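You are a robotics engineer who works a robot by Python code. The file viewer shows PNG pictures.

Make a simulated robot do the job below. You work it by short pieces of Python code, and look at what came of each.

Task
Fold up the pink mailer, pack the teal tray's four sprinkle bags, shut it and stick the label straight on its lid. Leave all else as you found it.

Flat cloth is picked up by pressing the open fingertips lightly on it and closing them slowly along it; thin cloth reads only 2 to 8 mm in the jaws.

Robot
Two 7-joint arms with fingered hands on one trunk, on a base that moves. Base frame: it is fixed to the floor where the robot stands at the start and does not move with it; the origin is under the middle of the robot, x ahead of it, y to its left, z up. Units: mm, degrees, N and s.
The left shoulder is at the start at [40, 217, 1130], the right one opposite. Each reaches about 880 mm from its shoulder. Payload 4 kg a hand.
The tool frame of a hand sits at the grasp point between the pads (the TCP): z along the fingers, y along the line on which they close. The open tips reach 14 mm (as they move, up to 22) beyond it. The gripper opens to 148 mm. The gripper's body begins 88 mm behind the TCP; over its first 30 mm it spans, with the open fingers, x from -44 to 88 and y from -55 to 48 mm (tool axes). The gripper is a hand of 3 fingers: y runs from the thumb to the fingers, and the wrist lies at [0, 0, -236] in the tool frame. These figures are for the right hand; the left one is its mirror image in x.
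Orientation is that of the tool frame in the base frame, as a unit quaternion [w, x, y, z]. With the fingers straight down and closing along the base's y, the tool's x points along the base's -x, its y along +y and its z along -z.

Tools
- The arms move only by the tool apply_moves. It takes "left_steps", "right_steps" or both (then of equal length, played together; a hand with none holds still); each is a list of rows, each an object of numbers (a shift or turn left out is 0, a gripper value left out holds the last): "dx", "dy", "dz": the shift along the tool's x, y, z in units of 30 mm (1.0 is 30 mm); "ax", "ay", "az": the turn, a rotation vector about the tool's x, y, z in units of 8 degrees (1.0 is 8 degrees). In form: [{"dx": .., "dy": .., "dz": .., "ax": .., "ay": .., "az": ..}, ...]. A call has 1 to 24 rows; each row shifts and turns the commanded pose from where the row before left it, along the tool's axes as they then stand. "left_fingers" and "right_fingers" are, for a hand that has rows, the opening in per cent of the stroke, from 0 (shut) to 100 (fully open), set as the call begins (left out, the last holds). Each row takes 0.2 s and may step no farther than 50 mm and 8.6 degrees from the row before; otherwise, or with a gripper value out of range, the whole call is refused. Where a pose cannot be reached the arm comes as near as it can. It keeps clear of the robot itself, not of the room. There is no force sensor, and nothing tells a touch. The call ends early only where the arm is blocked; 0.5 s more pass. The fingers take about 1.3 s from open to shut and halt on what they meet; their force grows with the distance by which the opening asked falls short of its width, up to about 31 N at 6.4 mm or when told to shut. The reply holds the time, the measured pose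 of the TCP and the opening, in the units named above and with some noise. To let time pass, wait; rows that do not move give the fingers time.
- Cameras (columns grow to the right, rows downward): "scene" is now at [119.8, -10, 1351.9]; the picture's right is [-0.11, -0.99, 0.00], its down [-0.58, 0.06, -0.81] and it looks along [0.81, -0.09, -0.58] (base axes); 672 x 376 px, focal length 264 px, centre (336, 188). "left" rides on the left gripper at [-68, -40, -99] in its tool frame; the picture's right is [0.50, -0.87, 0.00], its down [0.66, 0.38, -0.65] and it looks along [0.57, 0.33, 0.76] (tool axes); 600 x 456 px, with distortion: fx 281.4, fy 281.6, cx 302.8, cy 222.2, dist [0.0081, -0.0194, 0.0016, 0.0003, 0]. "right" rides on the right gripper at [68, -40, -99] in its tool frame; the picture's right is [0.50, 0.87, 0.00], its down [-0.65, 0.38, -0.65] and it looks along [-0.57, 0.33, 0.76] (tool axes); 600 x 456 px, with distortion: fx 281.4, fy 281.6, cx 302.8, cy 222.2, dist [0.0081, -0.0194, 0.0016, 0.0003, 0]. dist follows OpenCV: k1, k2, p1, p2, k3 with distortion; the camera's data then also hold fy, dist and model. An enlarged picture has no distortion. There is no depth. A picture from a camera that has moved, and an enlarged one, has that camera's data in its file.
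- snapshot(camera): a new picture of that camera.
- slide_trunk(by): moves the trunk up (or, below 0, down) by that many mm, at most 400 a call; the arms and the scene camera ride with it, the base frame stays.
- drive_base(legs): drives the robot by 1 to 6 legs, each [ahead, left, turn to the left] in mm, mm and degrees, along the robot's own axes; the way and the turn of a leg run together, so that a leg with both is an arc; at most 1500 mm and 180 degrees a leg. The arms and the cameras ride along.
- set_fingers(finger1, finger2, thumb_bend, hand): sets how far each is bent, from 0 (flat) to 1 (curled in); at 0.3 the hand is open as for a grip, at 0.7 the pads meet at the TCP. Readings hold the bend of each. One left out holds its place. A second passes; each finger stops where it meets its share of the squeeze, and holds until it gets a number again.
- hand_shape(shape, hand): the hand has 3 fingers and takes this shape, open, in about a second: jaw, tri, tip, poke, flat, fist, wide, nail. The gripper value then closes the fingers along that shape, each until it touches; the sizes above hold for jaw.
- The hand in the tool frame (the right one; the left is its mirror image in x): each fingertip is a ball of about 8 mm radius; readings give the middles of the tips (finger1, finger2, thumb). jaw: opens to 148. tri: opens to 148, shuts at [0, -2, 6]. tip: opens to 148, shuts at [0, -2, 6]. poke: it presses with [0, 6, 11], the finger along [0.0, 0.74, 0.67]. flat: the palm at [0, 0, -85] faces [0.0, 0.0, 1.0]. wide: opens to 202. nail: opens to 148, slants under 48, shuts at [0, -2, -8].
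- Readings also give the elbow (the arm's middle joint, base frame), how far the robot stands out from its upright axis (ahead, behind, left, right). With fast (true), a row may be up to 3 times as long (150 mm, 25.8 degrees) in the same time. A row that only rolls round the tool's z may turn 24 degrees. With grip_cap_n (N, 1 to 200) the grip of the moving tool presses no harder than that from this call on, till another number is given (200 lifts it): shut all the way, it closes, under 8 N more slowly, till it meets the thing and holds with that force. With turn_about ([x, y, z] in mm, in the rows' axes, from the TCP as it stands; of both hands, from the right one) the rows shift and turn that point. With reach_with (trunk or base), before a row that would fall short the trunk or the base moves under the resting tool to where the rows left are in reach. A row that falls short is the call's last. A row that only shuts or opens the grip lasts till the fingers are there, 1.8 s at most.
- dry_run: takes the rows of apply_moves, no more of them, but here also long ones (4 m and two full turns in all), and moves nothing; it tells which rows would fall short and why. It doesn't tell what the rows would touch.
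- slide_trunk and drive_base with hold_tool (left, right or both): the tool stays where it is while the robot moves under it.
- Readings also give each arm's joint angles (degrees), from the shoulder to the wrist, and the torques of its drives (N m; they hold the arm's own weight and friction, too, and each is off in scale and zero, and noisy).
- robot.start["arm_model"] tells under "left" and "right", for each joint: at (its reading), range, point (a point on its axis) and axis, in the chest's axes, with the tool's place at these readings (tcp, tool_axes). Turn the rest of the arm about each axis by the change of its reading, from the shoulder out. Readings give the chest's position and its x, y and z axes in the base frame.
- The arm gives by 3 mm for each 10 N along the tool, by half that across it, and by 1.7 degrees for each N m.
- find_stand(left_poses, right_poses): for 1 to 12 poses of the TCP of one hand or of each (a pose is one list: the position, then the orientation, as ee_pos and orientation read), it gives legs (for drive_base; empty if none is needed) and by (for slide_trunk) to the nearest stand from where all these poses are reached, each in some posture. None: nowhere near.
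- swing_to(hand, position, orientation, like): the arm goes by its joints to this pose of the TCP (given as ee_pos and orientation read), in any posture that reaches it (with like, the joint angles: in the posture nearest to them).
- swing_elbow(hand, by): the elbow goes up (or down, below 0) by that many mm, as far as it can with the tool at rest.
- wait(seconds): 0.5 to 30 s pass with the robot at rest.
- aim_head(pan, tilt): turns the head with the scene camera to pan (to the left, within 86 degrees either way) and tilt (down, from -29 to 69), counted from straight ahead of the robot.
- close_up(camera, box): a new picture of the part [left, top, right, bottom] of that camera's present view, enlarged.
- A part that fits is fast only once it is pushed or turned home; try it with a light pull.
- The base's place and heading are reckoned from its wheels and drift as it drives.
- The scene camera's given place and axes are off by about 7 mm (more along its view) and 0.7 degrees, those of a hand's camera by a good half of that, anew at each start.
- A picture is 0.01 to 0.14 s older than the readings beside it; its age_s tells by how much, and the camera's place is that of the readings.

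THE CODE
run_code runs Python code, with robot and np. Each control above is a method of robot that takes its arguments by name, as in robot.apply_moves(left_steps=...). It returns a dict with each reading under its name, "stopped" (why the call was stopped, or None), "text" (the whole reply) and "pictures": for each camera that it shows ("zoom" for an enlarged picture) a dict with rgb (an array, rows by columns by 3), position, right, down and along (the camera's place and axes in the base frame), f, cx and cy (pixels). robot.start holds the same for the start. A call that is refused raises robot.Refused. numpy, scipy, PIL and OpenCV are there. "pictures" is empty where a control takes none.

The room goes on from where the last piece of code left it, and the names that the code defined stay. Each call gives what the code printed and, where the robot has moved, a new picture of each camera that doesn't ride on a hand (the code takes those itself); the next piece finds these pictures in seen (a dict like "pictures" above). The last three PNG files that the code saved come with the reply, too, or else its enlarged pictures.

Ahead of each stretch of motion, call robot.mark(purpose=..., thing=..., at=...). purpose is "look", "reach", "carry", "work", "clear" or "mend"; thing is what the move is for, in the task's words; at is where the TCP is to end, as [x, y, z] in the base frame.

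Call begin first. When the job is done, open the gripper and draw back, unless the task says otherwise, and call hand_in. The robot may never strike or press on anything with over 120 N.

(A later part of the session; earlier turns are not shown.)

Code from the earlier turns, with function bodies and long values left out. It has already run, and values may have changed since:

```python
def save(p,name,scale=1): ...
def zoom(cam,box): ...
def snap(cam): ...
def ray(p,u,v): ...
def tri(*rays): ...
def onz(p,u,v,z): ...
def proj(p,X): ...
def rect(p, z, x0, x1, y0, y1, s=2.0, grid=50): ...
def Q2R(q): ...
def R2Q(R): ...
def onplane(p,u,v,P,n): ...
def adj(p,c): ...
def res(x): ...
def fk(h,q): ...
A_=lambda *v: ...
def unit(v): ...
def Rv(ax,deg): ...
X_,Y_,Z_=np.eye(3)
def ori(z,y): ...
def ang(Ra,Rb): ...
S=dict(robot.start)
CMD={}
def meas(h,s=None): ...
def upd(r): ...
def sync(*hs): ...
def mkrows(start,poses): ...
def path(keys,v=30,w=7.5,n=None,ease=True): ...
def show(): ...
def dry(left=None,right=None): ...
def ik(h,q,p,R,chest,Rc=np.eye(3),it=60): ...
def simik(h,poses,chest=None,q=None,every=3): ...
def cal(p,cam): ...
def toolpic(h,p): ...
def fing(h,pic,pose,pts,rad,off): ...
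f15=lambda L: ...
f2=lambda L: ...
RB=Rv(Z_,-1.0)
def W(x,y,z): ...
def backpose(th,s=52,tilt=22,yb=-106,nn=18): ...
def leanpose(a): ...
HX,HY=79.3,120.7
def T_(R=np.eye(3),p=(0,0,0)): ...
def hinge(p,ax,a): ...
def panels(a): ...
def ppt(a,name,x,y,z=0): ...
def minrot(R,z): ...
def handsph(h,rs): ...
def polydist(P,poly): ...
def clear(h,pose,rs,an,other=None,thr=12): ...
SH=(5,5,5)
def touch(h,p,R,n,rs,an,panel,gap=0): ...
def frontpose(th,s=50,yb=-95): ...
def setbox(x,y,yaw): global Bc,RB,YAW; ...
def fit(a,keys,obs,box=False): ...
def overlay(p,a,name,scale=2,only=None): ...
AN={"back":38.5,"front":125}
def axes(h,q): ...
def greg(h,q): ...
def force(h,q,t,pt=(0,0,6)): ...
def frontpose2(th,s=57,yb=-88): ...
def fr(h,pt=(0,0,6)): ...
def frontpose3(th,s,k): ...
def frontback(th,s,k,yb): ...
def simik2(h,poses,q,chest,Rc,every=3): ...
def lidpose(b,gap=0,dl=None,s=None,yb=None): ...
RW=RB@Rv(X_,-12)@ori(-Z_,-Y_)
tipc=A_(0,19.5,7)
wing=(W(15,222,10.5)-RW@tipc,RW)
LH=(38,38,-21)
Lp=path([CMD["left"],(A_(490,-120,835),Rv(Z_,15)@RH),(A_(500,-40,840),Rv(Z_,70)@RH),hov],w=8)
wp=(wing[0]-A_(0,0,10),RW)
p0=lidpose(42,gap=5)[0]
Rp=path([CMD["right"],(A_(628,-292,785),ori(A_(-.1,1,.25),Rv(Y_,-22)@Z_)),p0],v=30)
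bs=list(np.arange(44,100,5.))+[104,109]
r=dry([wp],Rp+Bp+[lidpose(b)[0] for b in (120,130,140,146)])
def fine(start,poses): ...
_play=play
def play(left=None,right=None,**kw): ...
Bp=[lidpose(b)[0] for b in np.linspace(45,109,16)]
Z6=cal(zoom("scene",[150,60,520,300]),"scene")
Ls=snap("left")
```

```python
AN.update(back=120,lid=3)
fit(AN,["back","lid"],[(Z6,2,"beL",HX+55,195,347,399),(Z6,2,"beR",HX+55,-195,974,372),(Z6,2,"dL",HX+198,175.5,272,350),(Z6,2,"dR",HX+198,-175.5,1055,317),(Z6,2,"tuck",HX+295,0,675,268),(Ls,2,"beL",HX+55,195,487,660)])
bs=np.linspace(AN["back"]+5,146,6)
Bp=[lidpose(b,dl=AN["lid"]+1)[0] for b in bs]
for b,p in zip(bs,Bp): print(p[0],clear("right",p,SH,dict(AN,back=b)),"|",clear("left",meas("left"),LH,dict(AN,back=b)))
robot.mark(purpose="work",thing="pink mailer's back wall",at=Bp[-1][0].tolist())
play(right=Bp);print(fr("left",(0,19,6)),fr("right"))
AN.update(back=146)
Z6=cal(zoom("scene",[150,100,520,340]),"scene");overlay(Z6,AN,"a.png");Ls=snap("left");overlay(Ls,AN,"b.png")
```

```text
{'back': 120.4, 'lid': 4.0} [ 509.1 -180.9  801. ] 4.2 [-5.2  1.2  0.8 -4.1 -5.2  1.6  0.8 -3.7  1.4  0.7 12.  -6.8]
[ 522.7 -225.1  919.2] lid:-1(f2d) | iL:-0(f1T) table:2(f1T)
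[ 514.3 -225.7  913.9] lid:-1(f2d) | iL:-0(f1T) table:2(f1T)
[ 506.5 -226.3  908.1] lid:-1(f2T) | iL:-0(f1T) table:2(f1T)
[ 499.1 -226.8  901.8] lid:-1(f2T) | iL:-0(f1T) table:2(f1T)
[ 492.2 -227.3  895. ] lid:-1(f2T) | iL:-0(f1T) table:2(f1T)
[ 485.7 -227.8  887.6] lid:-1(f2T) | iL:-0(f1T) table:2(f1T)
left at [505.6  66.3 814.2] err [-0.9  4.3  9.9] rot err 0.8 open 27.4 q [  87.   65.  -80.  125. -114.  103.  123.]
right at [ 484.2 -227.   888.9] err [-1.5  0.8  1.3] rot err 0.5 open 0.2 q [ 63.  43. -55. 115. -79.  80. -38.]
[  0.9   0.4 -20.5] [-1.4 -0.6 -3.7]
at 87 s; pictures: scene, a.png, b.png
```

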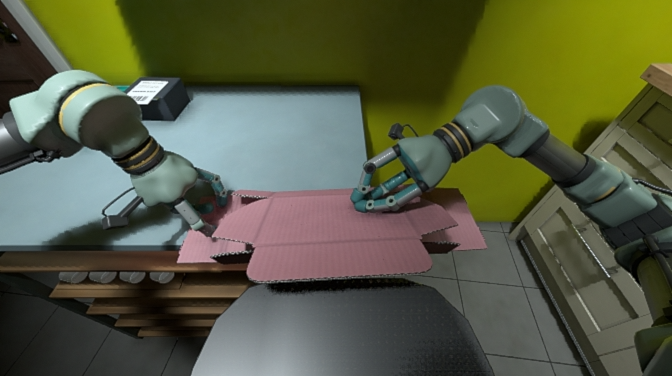

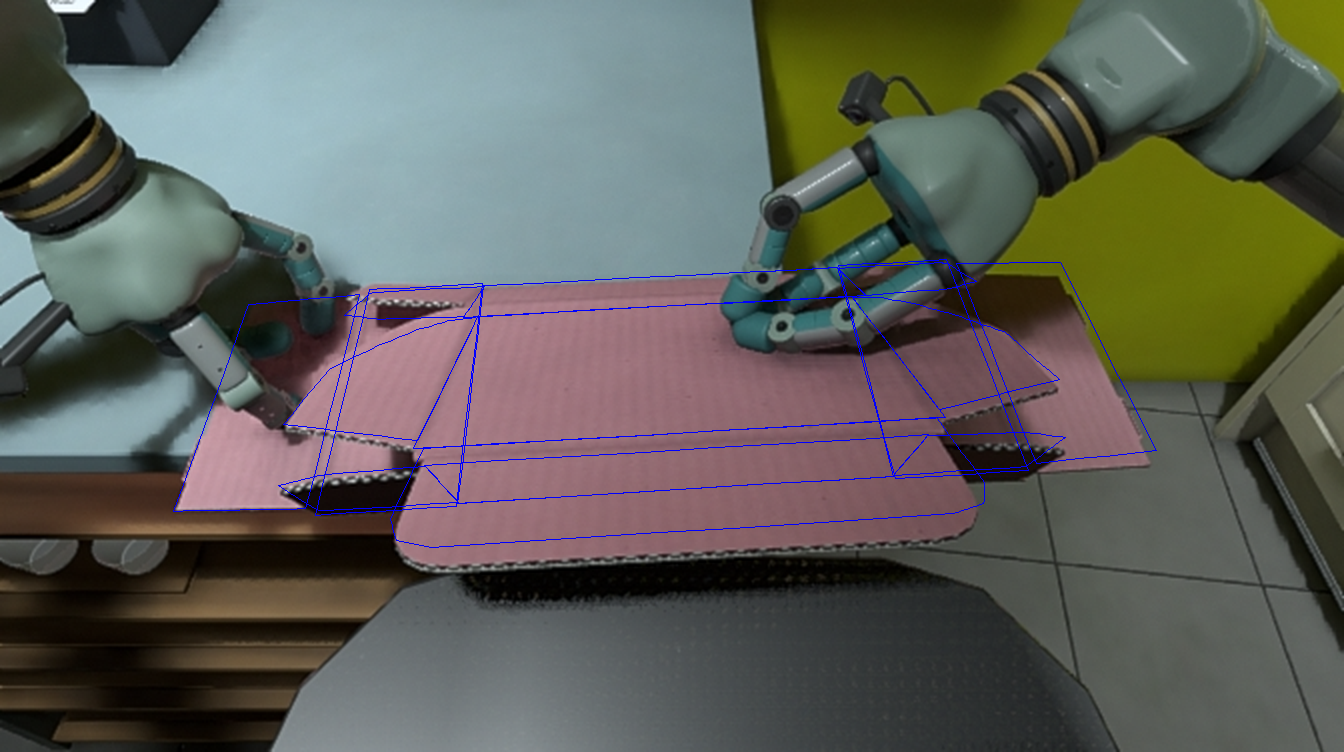

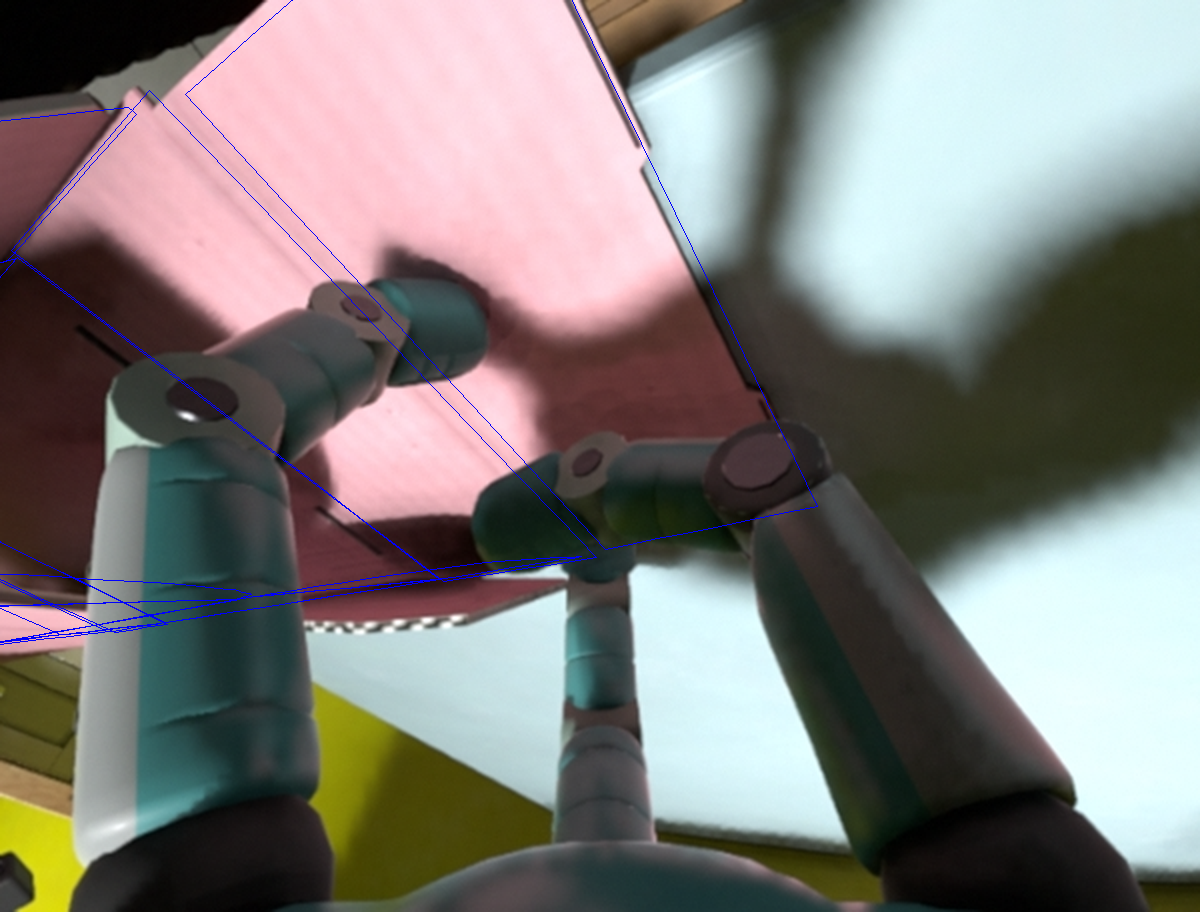

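```python
AN.update(back=135,lid=25)
fit(AN,["back","lid"],[(Z6,2,"beL",HX+55,195,364,301),(Z6,2,"dL",HX+198,175.5,287,430),(Z6,2,"dR",HX+198,-175.5,1056,388),(Z6,2,"tuck",HX+295,0,690,557),(Ls,2,"beL",HX+55,195,466,617)])
robot.mark(purpose="work",thing="pink mailer's back wall",at=CMD["right"][0].tolist())
play(right=[lidpose(141,dl=5)[0],lidpose(137,dl=5)[0]],quiet=True)
Ls2=snap("left")
upd(robot.wait(seconds=12))
bs=np.linspace(130,68,10)
Bp=[lidpose(b,dl=np.interp(b,[68,130],[0,5]),s=135,yb=np.interp(b,[68,110],[-100,-45]))[0] for b in bs]
robot.mark(purpose="clear",thing="pink mailer's back wall",at=Bp[-1][0].tolist())
r=dry(None,Bp)
if "every row" in r["text"]:
    play(right=Bp)
    AN.update(back=78,lid=0)
    Z6=cal(zoom("scene",[150,20,520,300]),"scene");overlay(Z6,AN,"a.png");Ls=snap("left");overlay(Ls,AN,"b.png");overlay(Ls2,dict(AN,back=135,lid=10),"c.png")
```

```text
{'back': 134.0, 'lid': 24.1} [ 509.1 -180.9  801. ] 4.2 [-21.4  -4.5   1.3  -4.4  -1.5  -6.9   5.8   5.   18.2 -10.1]
every row is in reach
right fingertips at the last pose, as now bent (base frame): [[654.0, -267.0, 915.0], [657.0, -267.0, 925.0], [662.0, -264.0, 918.0]]
left at [505.6  66.3 814.2] err [-0.9  4.3  9.9] rot err 0.8 open 27.4 q [  87.   65.  -80.  126. -114.  103.  123.]
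right at [ 660.4 -269.7  920.8] err [-2.2  0.4  1.4] rot err 0.5 open 0.2 q [ 70.  23. -64.  42. -60. 125. -24.]
at 102 s; pictures: scene, a.png, b.png, c.png
```

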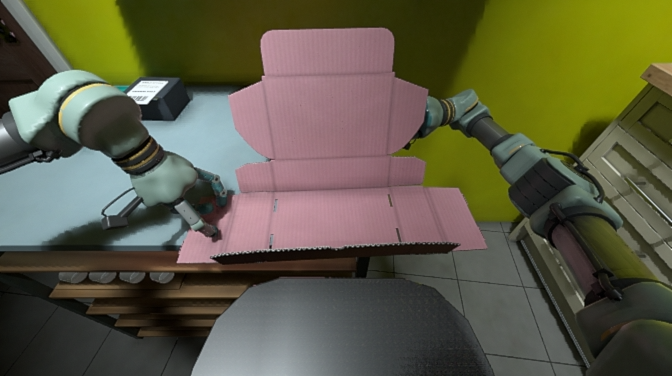

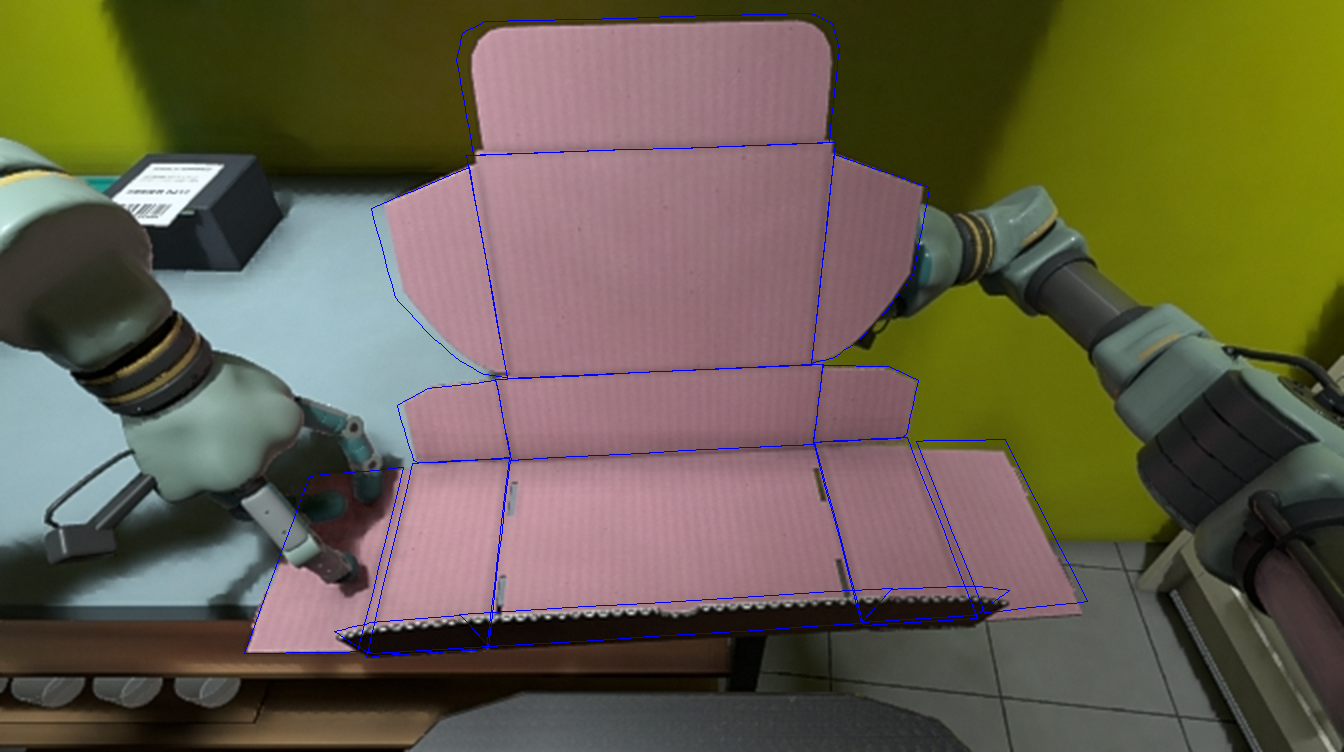

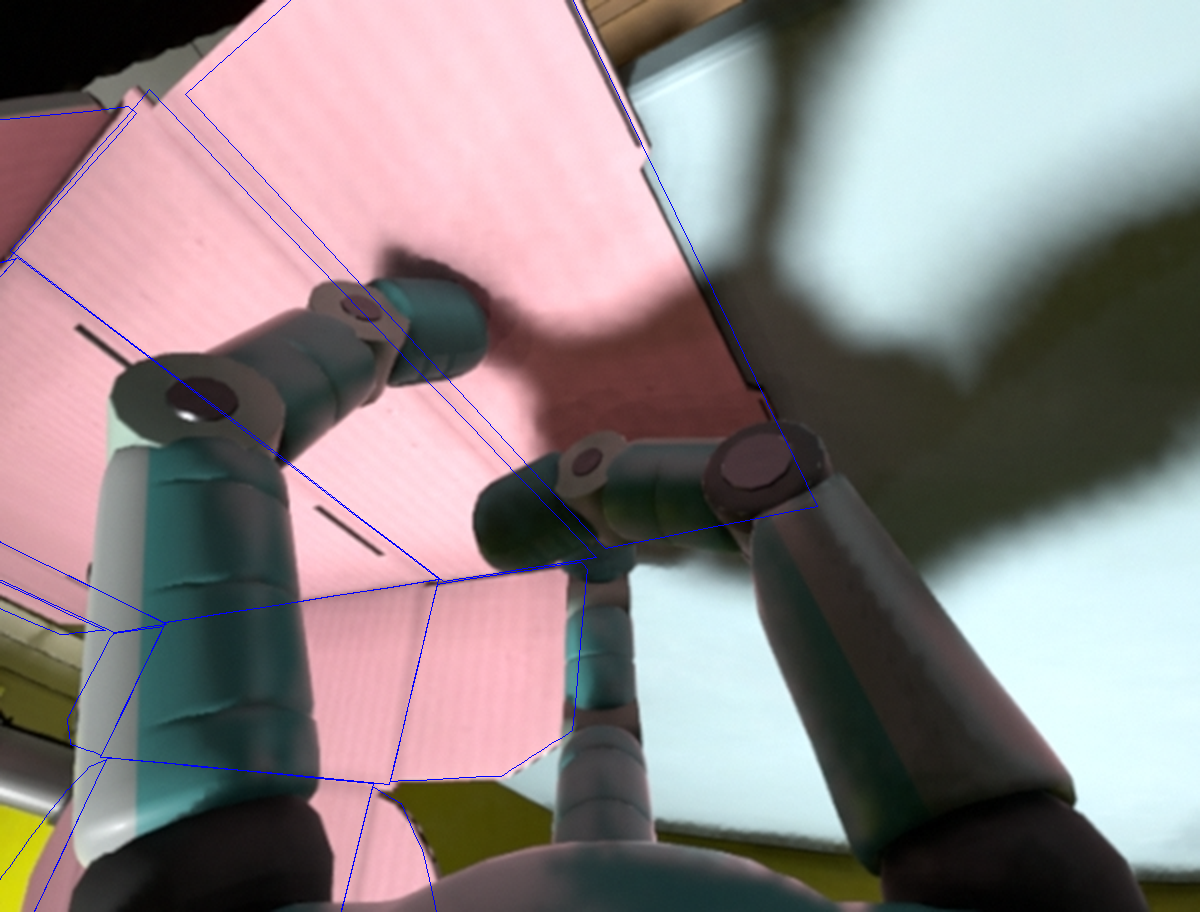

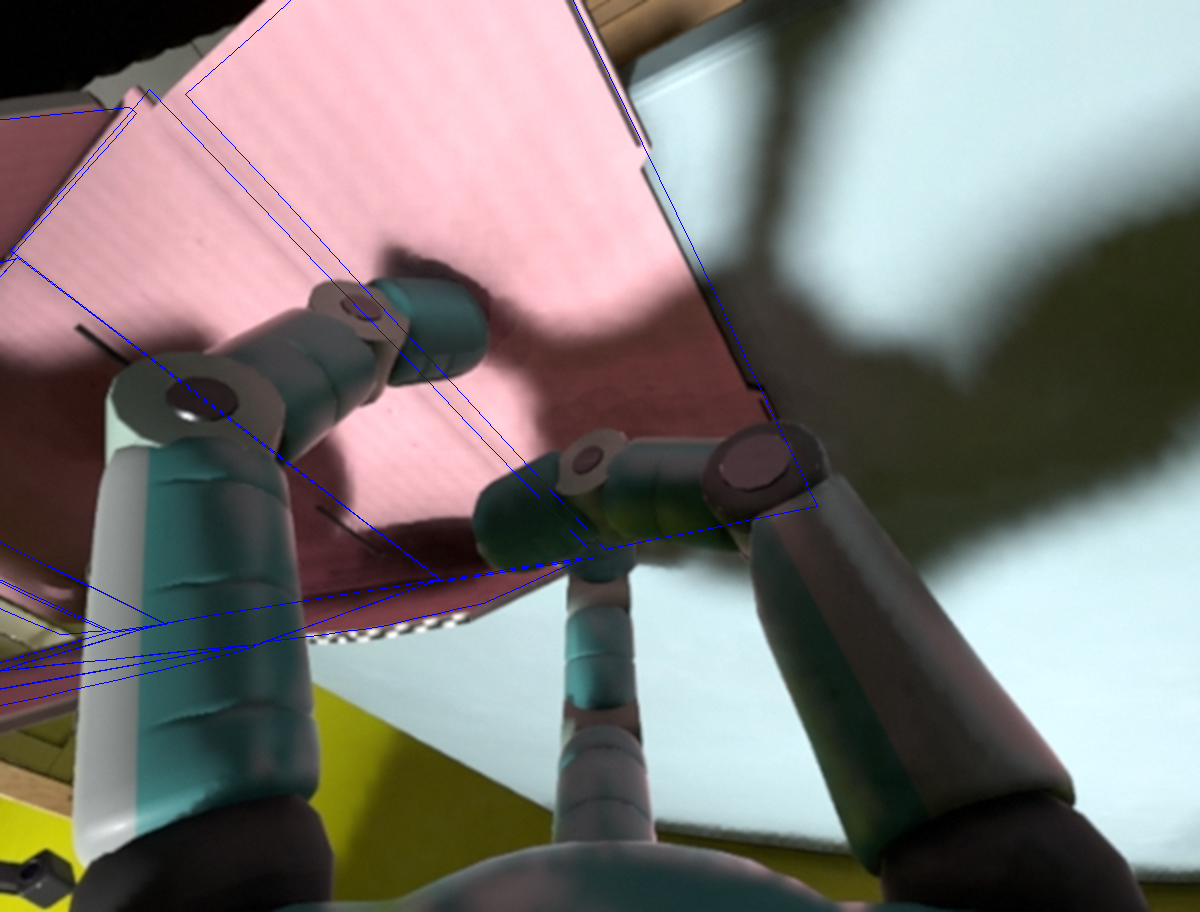

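```python
AN.update(back=75,lid=0,front=76)
fit(AN,["back","front"],[(Z6,2,"base",HX,-120.5,815,446),(Z6,2,"base",HX,120.5,510,461),(Z6,2,"lid",HX+227,111.5,477,150),(Z6,2,"lid",HX+227,-111.5,830,141),(Z6,2,"iR",-73.5,-274.5,1081,611),(Z6,2,"iR",73.5,-274.5,1006,451),(Z6,2,"iL",-73.5,274.5,247,651),(Z6,2,"feL",-HX-55,195,339,635),(Z6,2,"feR",-HX-55,-195,1006,599)],box=True)
print(clear("right",meas("right"),SH,AN,thr=30))
def earpose(h,wh,phi,an,gap=0,l=56,s=38,pitch=45):
    sg=1 if h=="left" else -1;nm=wh+("L" if sg>0 else "R");fx=1 if wh=="be" else -1
    a=dict(an);a[nm]=phi;T=panels(a)[nm][0];m=T[:3,2]
    yaw=np.interp(phi,[0,80,135],[-8,0,20])*fx
    z=A_(np.sin(np.radians(yaw))*np.cos(np.radians(pitch)),-sg*np.cos(np.radians(yaw))*np.cos(np.radians(pitch)),-np.sin(np.radians(pitch)))
    R=RB@ori(z,Z_)
    K=ppt(a,nm,fx*(HX+s),sg*(120+l),-14)
    return touch(h,K-R@A_(0,0,6),R,m,SH,a,nm,gap),a
RW=RB@Rv(X_,-14)@ori(-Z_,-Y_)
holdL=(W(5,20,10.5)-RW@tipc,RW)
for wh in ("be","fe"):
    for phi in (0,30,60,90,115,138):
        p,a=earpose("right",wh,phi,dict(AN,beR=78) if wh=="fe" else AN)
        print(wh,phi,p[0],clear("right",p,SH,a,("left",holdL,LH)),"|",clear("left",holdL,LH,a))
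e0=earpose("right","be",0,AN,gap=6)[0]
Rp=path([CMD["right"],(W(150,-175,95),minrot(Rv(Y_,30)@CMD["right"][1],RB@unit(A_(-.25,1,-.5)))),e0],w=8)
for p in Rp: print(p[0],clear("right",p,SH,AN))
Lp=path([CMD["left"],(CMD["left"][0]+A_(0,-4,22),RW),(W(5,130,45),RW),(holdL[0]+A_(0,3,14),RW),(holdL[0]-A_(0,0,9),RW)],n=len(Rp))
for p in Lp: print(p[0],clear("left",p,LH,AN))
dry(Lp,Rp+[earpose("right","be",f,AN)[0] for f in range(0,140,15)])
```

```text
{'back': 72.7, 'front': 75.7} [ 507.4 -180.4  801. ] 3.4 [ 0.3  1.3  1.2 -1.  -1.8 -1.4  0.6 -2.3  8.1 -2.2  2.  -6.3 -3.9 -0.2 -8.2 -2.5  3.4  0.2]
back:29(f1K) lid:10(f1d) beR:25(f1K) dR:10(f1K)
be 0 [ 651.  -352.4  828.4] beR:0(f1m) | base:0(f1T) table:2(f1T)
be 30 [ 607.4 -362.6  842.1] beR:0(f1m) | base:0(f1T) table:2(f1T)
be 60 [ 570.8 -345.7  853.1] beR:-0(f1d) | base:0(f1T) table:2(f1T)
be 90 [ 552.4 -317.   858.2] beR:-0(f1T) | base:0(f1T) table:2(f1T)
be 115 [ 549.1 -292.4  858.5] beR:0(f2T) | base:0(f1T) table:2(f1T)
be 138 [ 554.8 -270.9  856.2] beR:0(f2T) | base:0(f1T) table:2(f1T)
fe 0 [ 388.6 -367.9  831.8] feR:0(f2m) | base:0(f1T) table:2(f1T)
fe 30 [ 432.4 -372.2  842.8] feR:0(f2m) | base:0(f1T) table:2(f1T)
fe 60 [ 466.4 -351.7  851.7] feR:-0(f2d) | base:0(f1T) table:2(f1T)
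fe 90 [ 481.5 -321.2  855.9] feR:0(f2T) | base:0(f1T) table:2(f1T)
fe 115 [ 481.9 -296.4  856.2] feR:0(f1T) | base:0(f1T) table:2(f1T)
fe 138 [ 473.7 -275.7  854.3] feR:0(f1T) | base:0(f1T) table:2(f1T)
[ 663.4 -279.5  919. ] dR:11(f1K)
[ 664.8 -297.8  916.9] dR:11(f1m)
[ 665.9 -314.5  913.5] dR:11(f1m)
[ 666.7 -328.6  909. ] 
[ 667.2 -339.2  903.7] 
[ 667.4 -345.4  898. ] 
[ 667.3 -347.3  891.5] 
[ 666.9 -348.8  883.1] 
[ 666.1 -350.   872.7] 
[ 664.9 -350.9  860.7] 
[ 663.5 -351.5  847.4] 
[ 661.7 -351.8  833. ] beR:11(f1m)
[ 660.7 -351.9  825.4] beR:6(f1K)
[506.5  60.8 816.3] iL:2(f2T) table:4(f2T)
[506.4  55.1 829.1] 
[506.2  41.3 835.2] 
[505.8  20.9 839.9] 
[505.3  -3.1 843.3] 
[504.9 -27.8 845.3] 
[504.7 -50.  846. ] 
[505.4 -72.6 845. ] 
[507.  -97.5 841.9] 
[ 508.8 -119.7  837. ] 
[ 509.9 -134.2  830.4] 
[ 510.  -138.8  816.7] base:3(f1T) table:5(f1T)
[ 510.  -139.5  804.6] base:-9(f1T) table:-7(f1T)
every row is in reach
left fingertips at the last pose, as now bent (base frame): [[479.0, -159.0, 804.0], [542.0, -159.0, 803.0], [509.0, -153.0, 832.0]]
right fingertips at the last pose, as now bent (base frame): [[547.0, -268.0, 854.0], [557.0, -269.0, 854.0], [551.0, -274.0, 849.0]]
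at 102 s; pictures: scene
```

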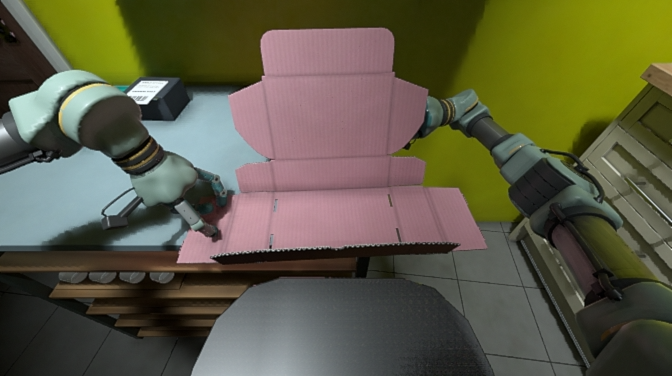

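```python
robot.mark(purpose="reach",thing="pink mailer's right back ear",at=e0[0].tolist())
play(Lp,Rp);print(fr("left",(0,19,6)))
Ep=[earpose("right","be",f,AN)[0] for f in np.linspace(0,142,12)]
robot.mark(purpose="work",thing="pink mailer's right back ear",at=Ep[-1][0].tolist())
play(right=Ep);print(fr("left",(0,19,6)),fr("right"))
AN["beR"]=135
Z6=cal(zoom("scene",[300,120,500,280]),"scene");overlay(Z6,AN,"a.png");Ls=snap("left");overlay(Ls,AN,"b.png");Rs=snap("right");overlay(Rs,AN,"c.png")
```

```text
left at [ 508.6 -136.5  812.9] err [-1.4  3.   8.3] rot err 1.0 open 27.5 q [  86.   33.  -79.  124. -122.  103.  153.]
right at [ 658.1 -350.   824.1] err [-2.6  1.9 -1.3] rot err 0.3 open 0.2 q [ 83.  44. -81.  77. -81.  92.  80.]
[  1.   -2.3 -23. ]
left at [ 508.8 -136.4  812.7] err [-1.2  3.1  8.1] rot err 1.1 open 27.9 q [  86.   33.  -79.  124. -122.  103.  153.]
right at [ 553.  -267.6  854.3] err [-3.6 -0.1 -1.3] rot err 0.2 open 0.2 q [  84.   53.  -79.  127. -106.   60.  164.]
[  1.1  -2.6 -23.2] [ 1.2  1.9 -0.1]
at 108 s; pictures: scene, a.png, b.png, c.png
```

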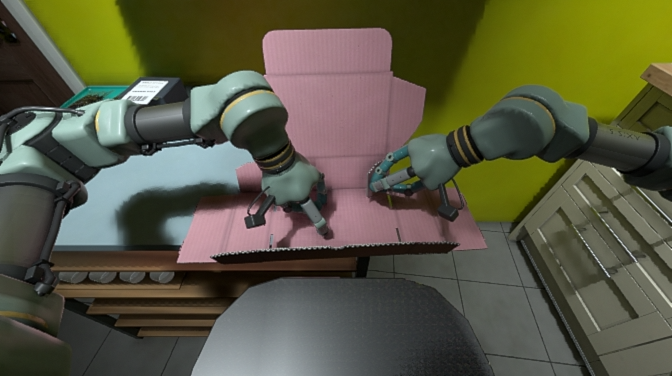

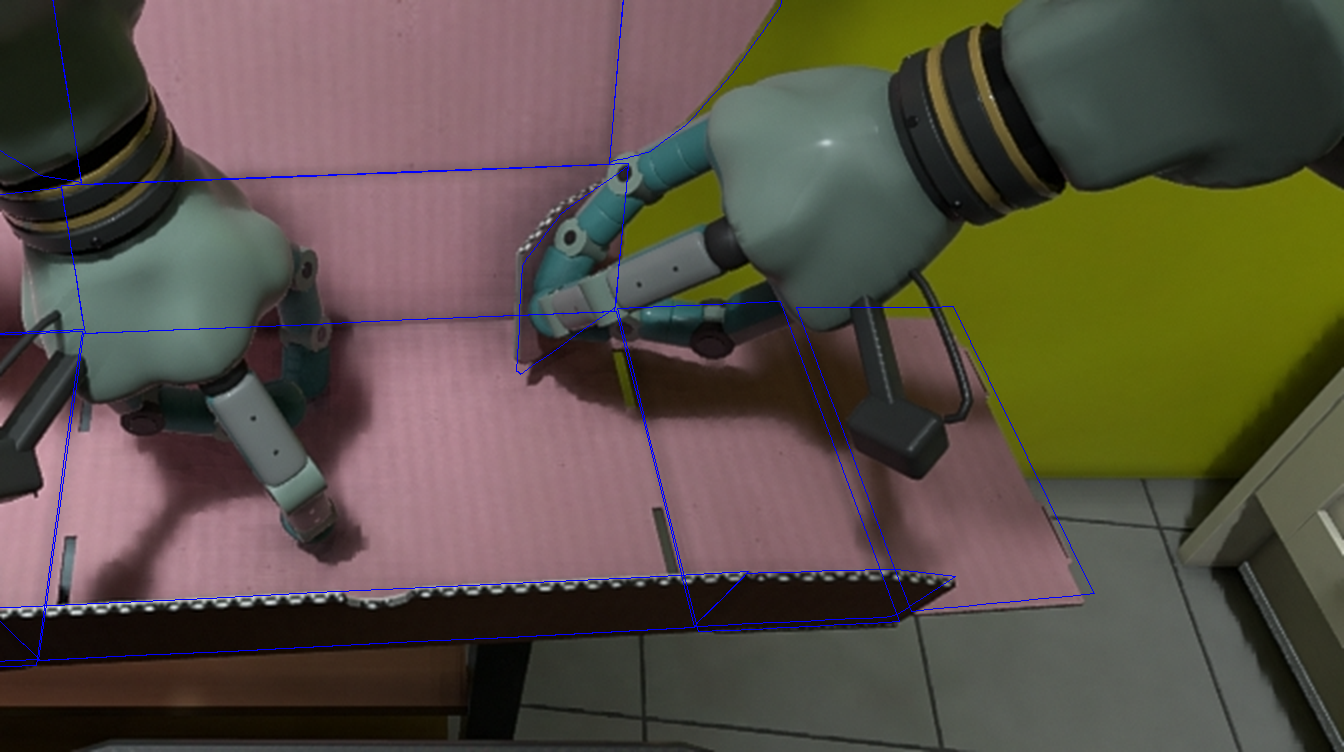

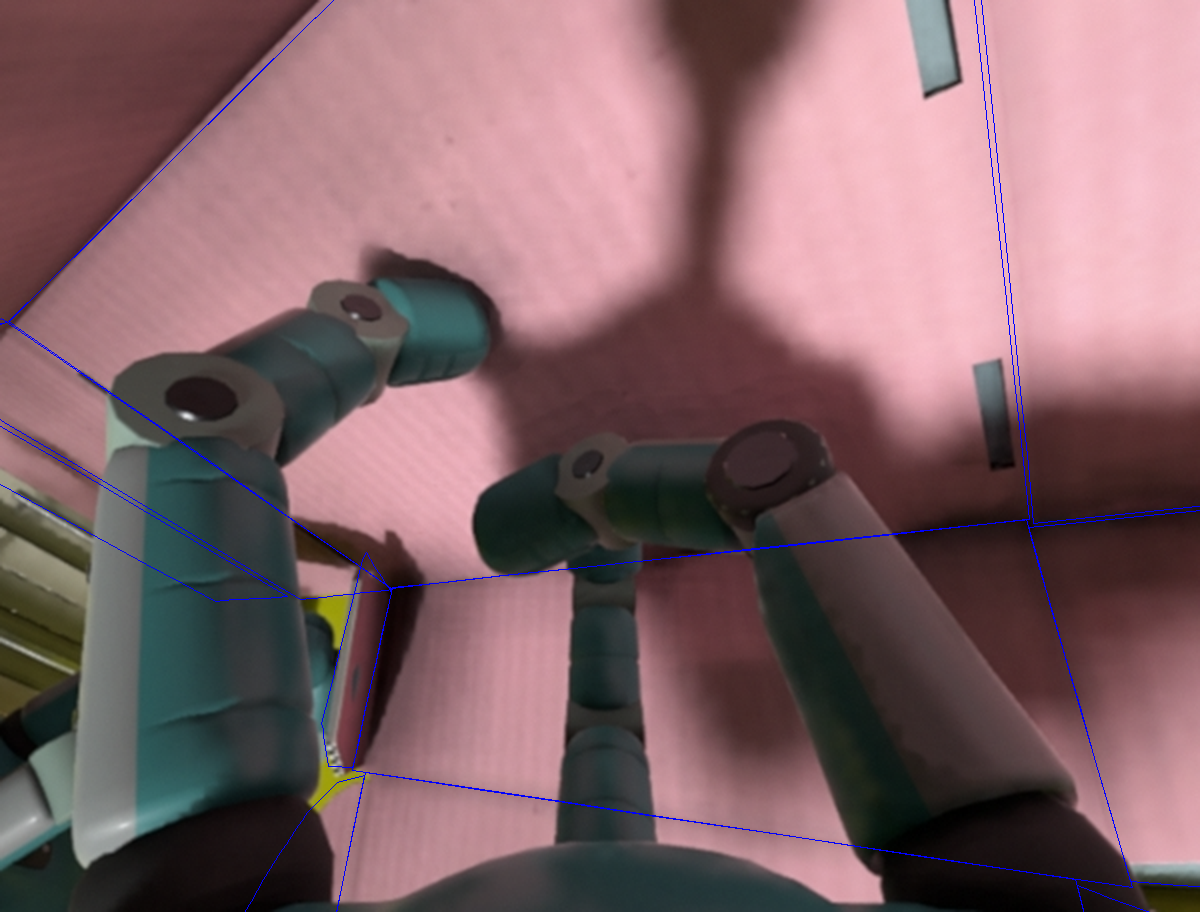

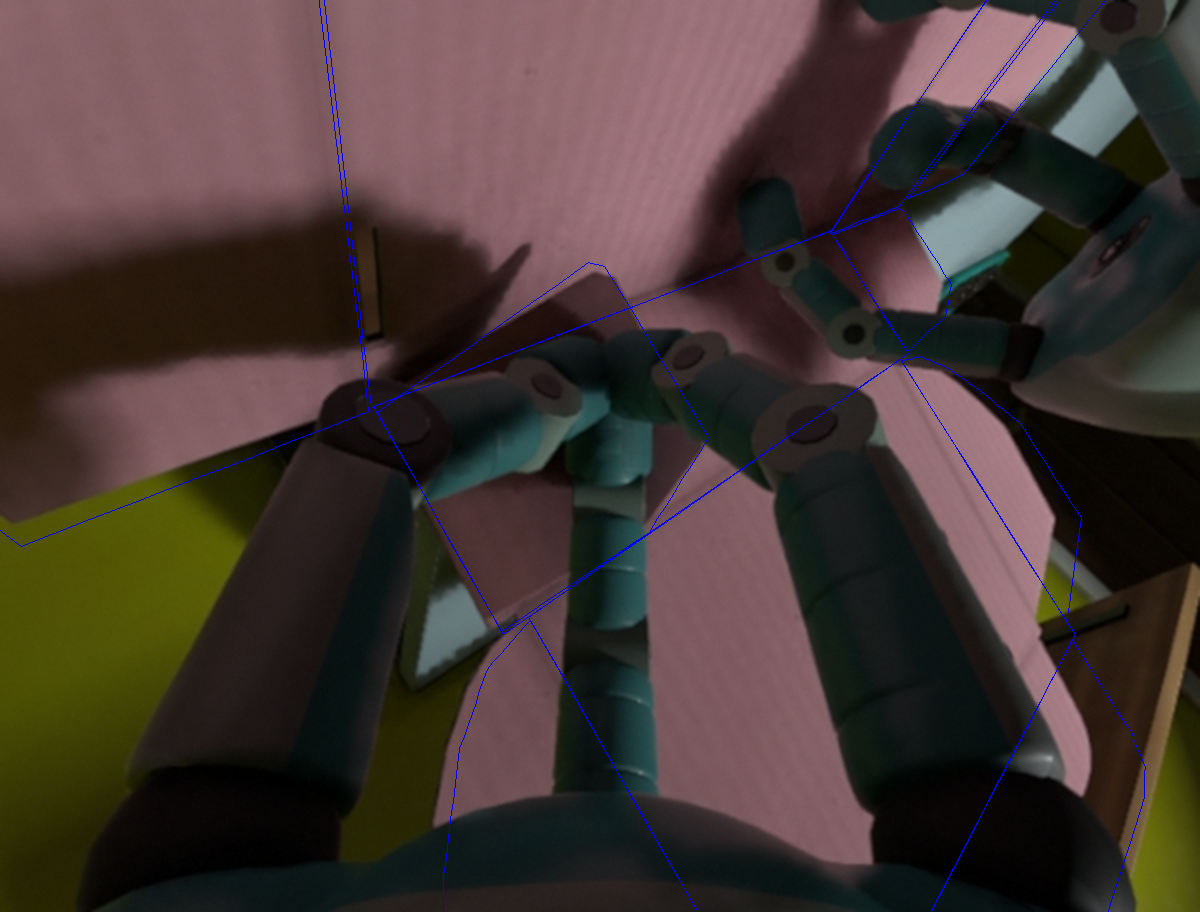

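```python
p1=earpose("right","be",154,AN)[0]
play(right=[(p1[0],CMD["right"][1])],quiet=True);print(fr("right"))
Za=cal(zoom("scene",[340,150,440,225]),"scene");overlay(Za,dict(AN,beR=145),"c.png")
upd(robot.wait(seconds=4))
AN["beR"]=80
f0=earpose("right","fe",0,AN,gap=6)[0]
Rm=earpose("right","be",80,AN)[0][1]
ks=[CMD["right"],earpose("right","be",110,AN)[0],(W(25,-175,60),Rm),(W(-30,-218,55),Rm),(W(-100,-222,40),f0[1]),f0]
Rp=path(ks,v=30)
for p in Rp: print(p[0],clear("right",p,SH,AN))
Ep=[earpose("right","fe",f,AN)[0] for f in np.linspace(0,148,12)]
r=dry(None,Rp+Ep)
simik("right",Rp+Ep);
```

```text
[ 0.7  1.2 -0.1]
[ 556.8 -272.   855.7] beR:-8(thm)
[ 548.5 -300.1  858.9] beR:-8(thd)
[ 545.6 -330.9  860.5] beR:1(f1T)
[ 541.2 -358.   861. ] 
[ 522.1 -382.   859.4] 
[ 494.8 -398.4  856.6] 
[ 466.9 -404.   851.9] 
[ 436.4 -407.3  844.9] feR:9(f1T)
[ 411.3 -405.4  838.6] feR:11(f2d)
[ 390.7 -383.6  832.9] feR:4(f2m)
[ 381.8 -368.3  830.1] feR:6(f2m)
right hand would fall short: row 10, 11 (row 10: joint 4 at its end (1 is at the shoulder); short by 6.0 mm and 0.0 degrees; another posture of the arm reaches the last pose; with reach_with the robot looks for a place from which the rows are in reach)
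right fingertips at the last pose, as now bent (base frame): [[458.0, -266.0, 850.0], [467.0, -262.0, 851.0], [466.0, -269.0, 846.0]]
0 [ 557. -272.  856.] [  86.   53.  -83.  123. -100.   59.  156.] e 0 0 elbow [ 396. -684.  999.] wrist [ 518. -434. 1022.]
3 [ 541. -358.  861.] [ 86.  62. -82. 112. -78.  74. 110.] e 0 0 elbow [ 352. -719. 1003.] wrist [ 551. -524. 1028.]
6 [ 467. -404.  852.] [ 83.  77. -81. 126. -77.  71. 111.] e 0 0 elbow [ 264. -760. 1004.] wrist [ 469. -571. 1019.]
9 [ 391. -384.  833.] [ 80.  85. -83. 144. -84.  58. 129.] e 7 1 elbow [ 210. -773. 1006.] wrist [ 381. -552.  999.]
10 [ 382. -368.  830.] [ 80.  84. -85. 144. -88.  56. 135.] e 29 4 elbow [ 220. -772. 1004.] wrist [ 384. -546.  995.]
11 [ 389. -368.  832.] [ 81.  83. -85. 144. -88.  56. 135.] e 21 3 elbow [ 226. -771. 1004.] wrist [ 387. -542.  998.]
12 [ 408. -374.  837.] [ 82.  81. -84. 142. -84.  59. 130.] e 0 0 elbow [ 237. -768. 1004.] wrist [ 398. -540. 1003.]
15 [ 461. -357.  850.] [ 85.  71. -83. 131. -81.  65. 124.] e 0 0 elbow [ 297. -748. 1003.] wrist [ 463. -524. 1017.]
18 [ 482. -317.  856.] [ 86.  61. -83. 124. -80.  69. 119.] e 0 0 elbow [ 356. -716. 1002.] wrist [ 507. -482. 1023.]
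21 [ 475. -279.  855.] [ 86.  51. -84. 118. -77.  76. 106.] e 0 0 elbow [ 406. -675. 1000.] wrist [ 541. -432. 1021.]
22 [ 468. -268.  853.] [ 86.  50. -84. 120. -78.  74. 109.] e 0 0 elbow [ 410. -671.  999.] wrist [ 534. -421. 1020.]
at 113 s; pictures: scene, c.png
```

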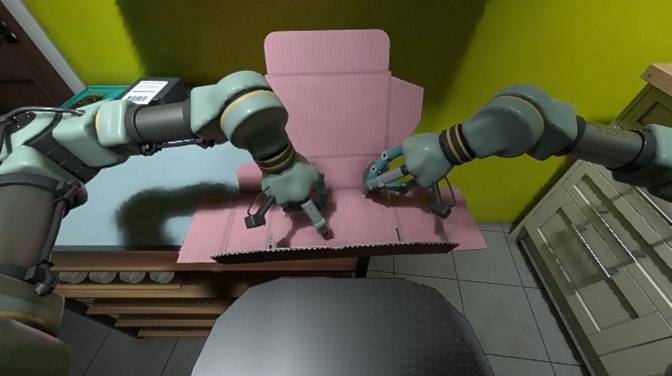

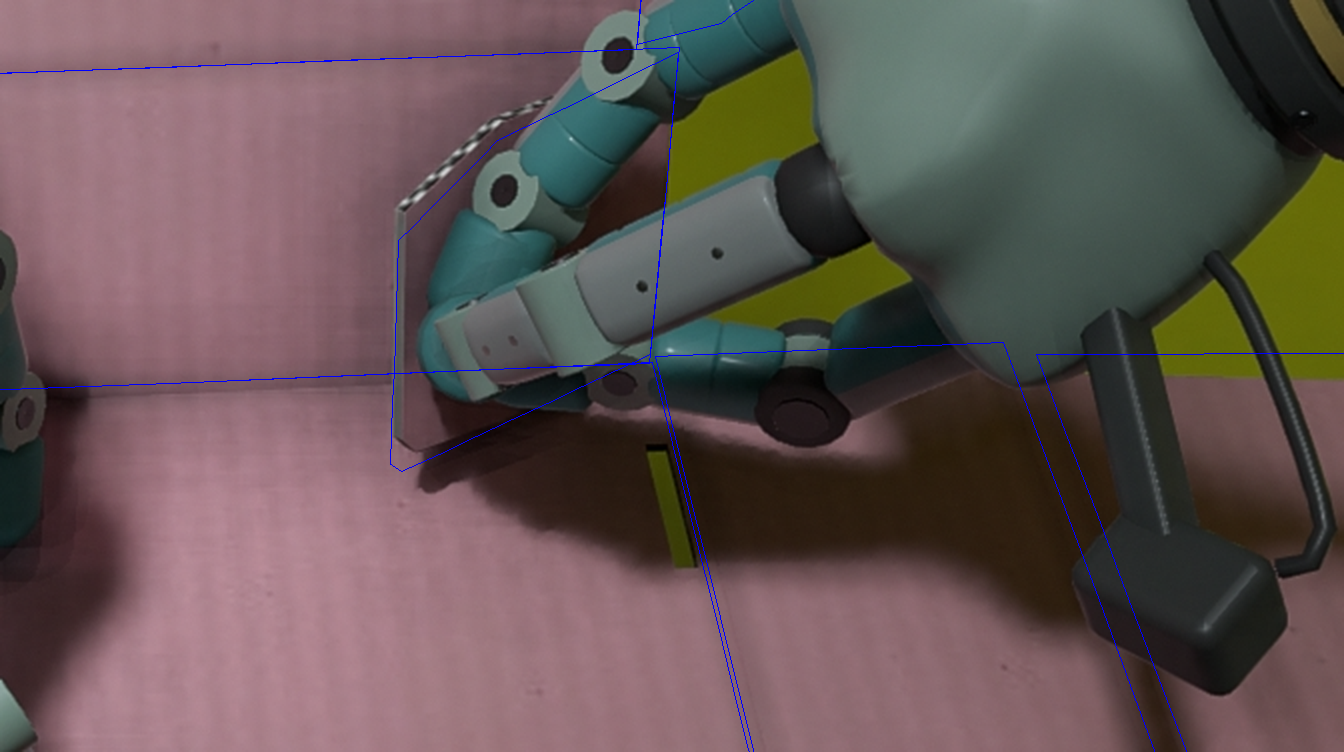

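```python
def earpose(h,wh,phi,an,gap=0,l=56,s=38,pitch=45,y0=-8):
    sg=1 if h=="left" else -1;nm=wh+("L" if sg>0 else "R");fx=1 if wh=="be" else -1
    a=dict(an);a[nm]=phi;T=panels(a)[nm][0];m=T[:3,2]
    yaw=np.interp(phi,[0,80,135],[y0,0,20])*fx
    z=A_(np.sin(np.radians(yaw))*np.cos(np.radians(pitch)),-sg*np.cos(np.radians(yaw))*np.cos(np.radians(pitch)),-np.sin(np.radians(pitch)))
    R=RB@ori(z,Z_)
    K=ppt(a,nm,fx*(HX+s),sg*(120+l),-14)
    return touch(h,K-R@A_(0,0,6),R,m,SH,a,nm,gap),a
kw=dict(y0=2,pitch=38)
f0=earpose("right","fe",0,AN,gap=6,**kw)[0]
ks=[CMD["right"],earpose("right","be",110,AN)[0],(W(25,-175,60),Rm),(W(-30,-220,55),Rm),(W(-105,-224,38),f0[1]),f0]
Rp=path(ks,v=30)
for p in Rp: print(p[0],clear("right",p,SH,AN))
fs=np.linspace(0,154,13)
Ep=[earpose("right","fe",f,AN,y0=2,pitch=np.interp(f,[0,60],[38,45]))[0] for f in fs]
for f,p in zip(fs,Ep): print(p[0],clear("right",p,SH,dict(AN,feR=f),("left",meas("left"),LH)))
r=dry(None,Rp+Ep)
if "every row" in r["text"]:
    robot.mark(purpose="reach",thing="pink mailer's right front ear",at=f0[0].tolist())
    play(right=Rp)
    Z6=cal(zoom("scene",[300,120,500,280]),"scene");overlay(Z6,AN,"a.png");Rs=snap("right");overlay(Rs,AN,"c.png")
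```

```text
[ 557.2 -271.2  855.6] beR:-8(thm)
[ 549.  -297.3  858.7] beR:-11(thd)
[ 546.  -326.   860.3] beR:-4(f1T)
[ 542.8 -352.7  861. ] 
[ 529.4 -376.1  860.1] 
[ 505.3 -395.6  857.7] 
[ 480.5 -403.8  854.5] 
[ 452.4 -407.8  848.4] 
[ 424.7 -410.   841.3] feR:11(f2T)
[ 402.3 -405.4  835.5] 
[ 383.1 -383.4  830.1] feR:8(f2m)
[ 374.7 -369.2  827.5] feR:6(f2K)
[ 386.2 -368.5  830.4] feR:0(f2m)
[ 406.  -374.4  835.5] feR:0(f2m)
[ 424.9 -374.8  840.4] feR:0(f2m)
[ 443.1 -369.5  845.3] feR:0(f2m)
[ 458.4 -359.9  849.4] feR:0(f2m)
[ 469.6 -348.1  852.5] feR:-0(f2d)
[ 477.2 -334.5  854.7] feR:-0(f2T)
[ 481.4 -321.3  855.9] feR:-0(f2T)
[ 482.9 -308.3  856.4] feR:0(f1T)
[ 481.8 -295.9  856.2] feR:0(f1T)
[ 478.1 -284.   855.3] feR:0(f1T)
[ 471.9 -273.2  853.9] feR:0(f1T)
[ 464.4 -264.6  852.1] feR:0(f1d)
every row is in reach
right fingertips at the last pose, as now bent (base frame): [[454.0, -262.0, 849.0], [463.0, -258.0, 850.0], [462.0, -265.0, 845.0]]
left at [ 508.8 -136.9  812.7] err [-1.2  2.6  8.1] rot err 1.1 open 27.9 q [  86.   33.  -79.  124. -122.  102.  152.]
right at [ 372.6 -371.7  829. ] err [-2.1 -2.5  1.5] rot err 0.5 open 0.2 q [ 69.  85. -77. 142. -72.  57. 109.]
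at 116 s; pictures: scene, a.png, c.png
```

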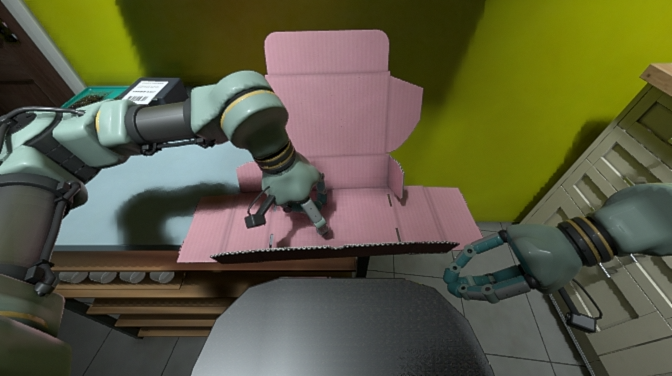

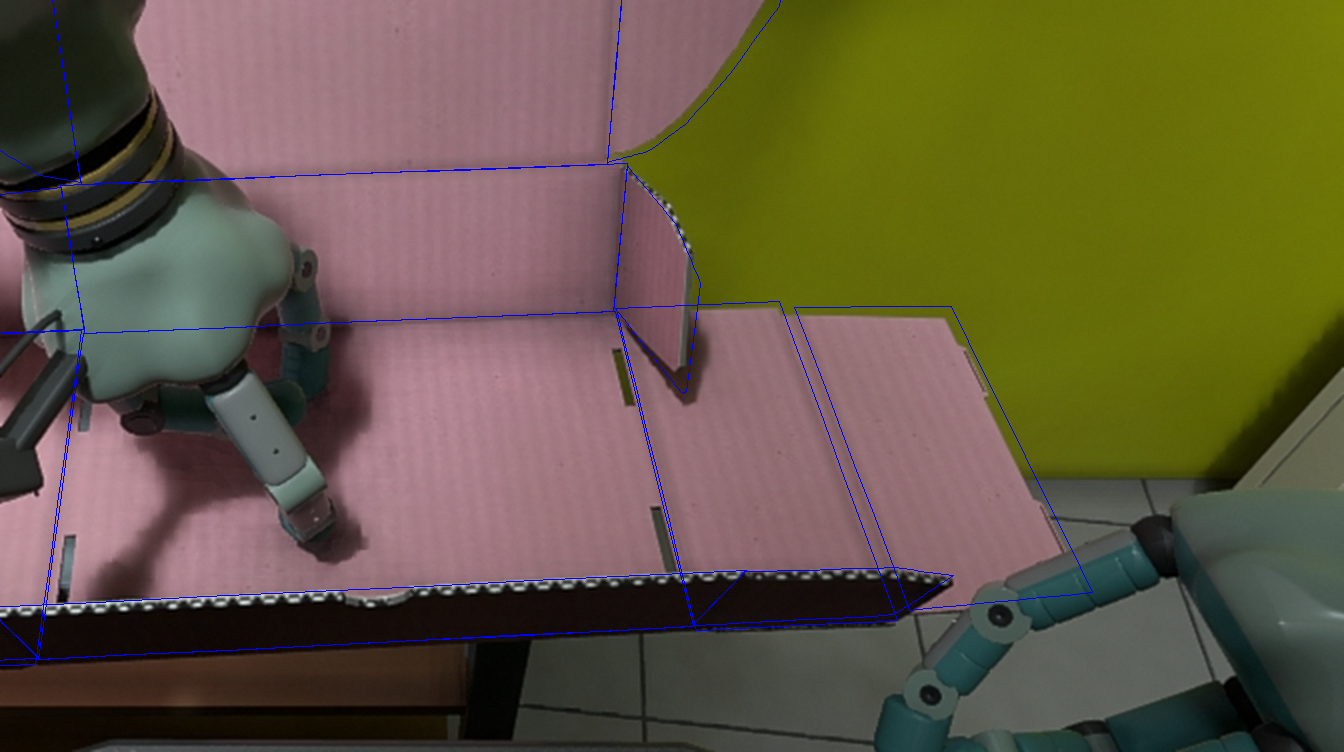

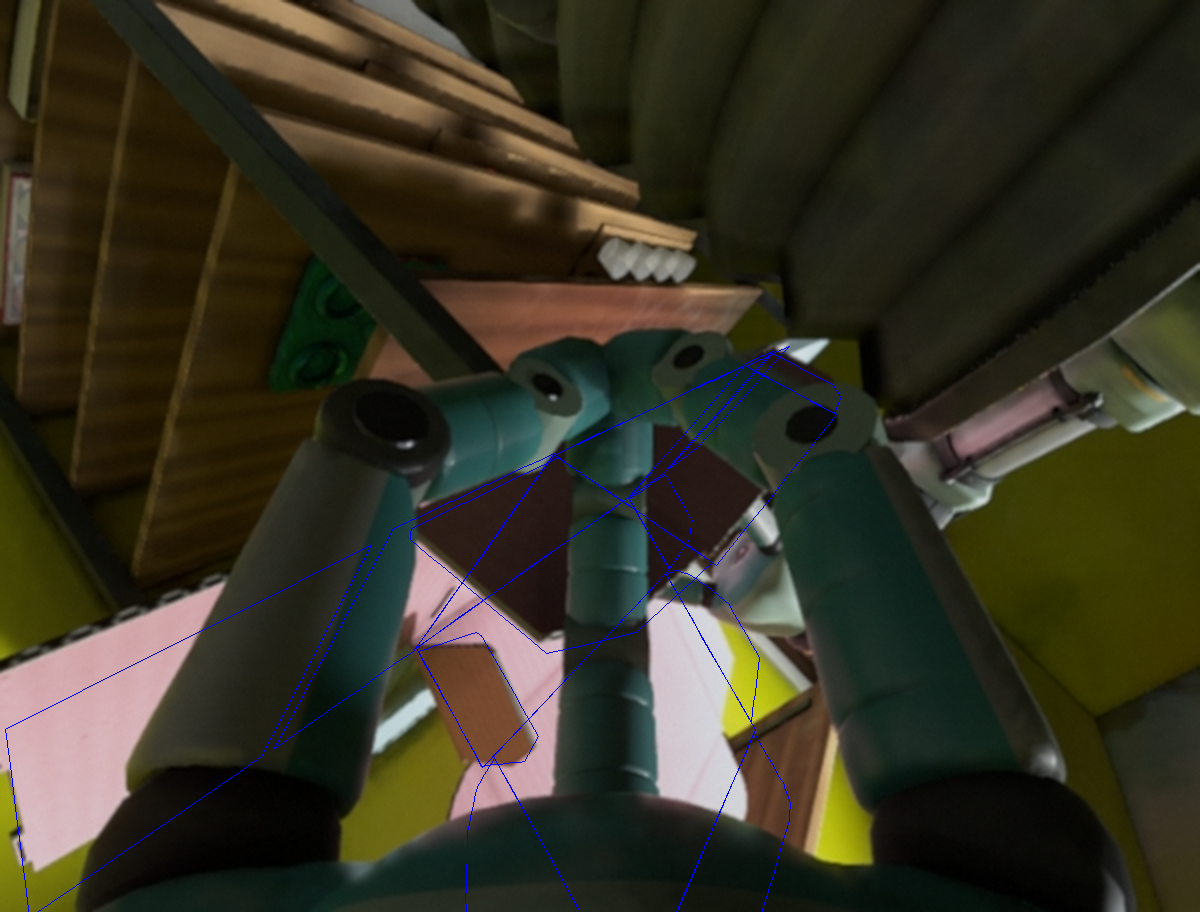

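```python
robot.mark(purpose="work",thing="pink mailer's right front ear",at=Ep[-1][0].tolist())
play(right=Ep);print(fr("right"))
upd(robot.wait(seconds=4))
AN.update(feR=148,beR=82,back=69,oR=-3)
Z6=cal(zoom("scene",[300,120,500,280]),"scene");overlay(Z6,AN,"a.png");Rs=snap("right");overlay(Rs,AN,"c.png");Ls=snap("left");overlay(Ls,AN,"b.png")
```

```text
left at [ 508.8 -136.6  812.7] err [-1.2  2.9  8.1] rot err 1.1 open 27.9 q [  86.   33.  -79.  124. -122.  103.  153.]
right at [ 462.9 -266.2  853.5] err [-1.5 -1.6  1.4] rot err 0.3 open 0.2 q [ 84.  50. -79. 122. -80.  76. 111.]
[-0.1  1.8  0.4]
at 123 s; pictures: scene, a.png, c.png, b.png
```

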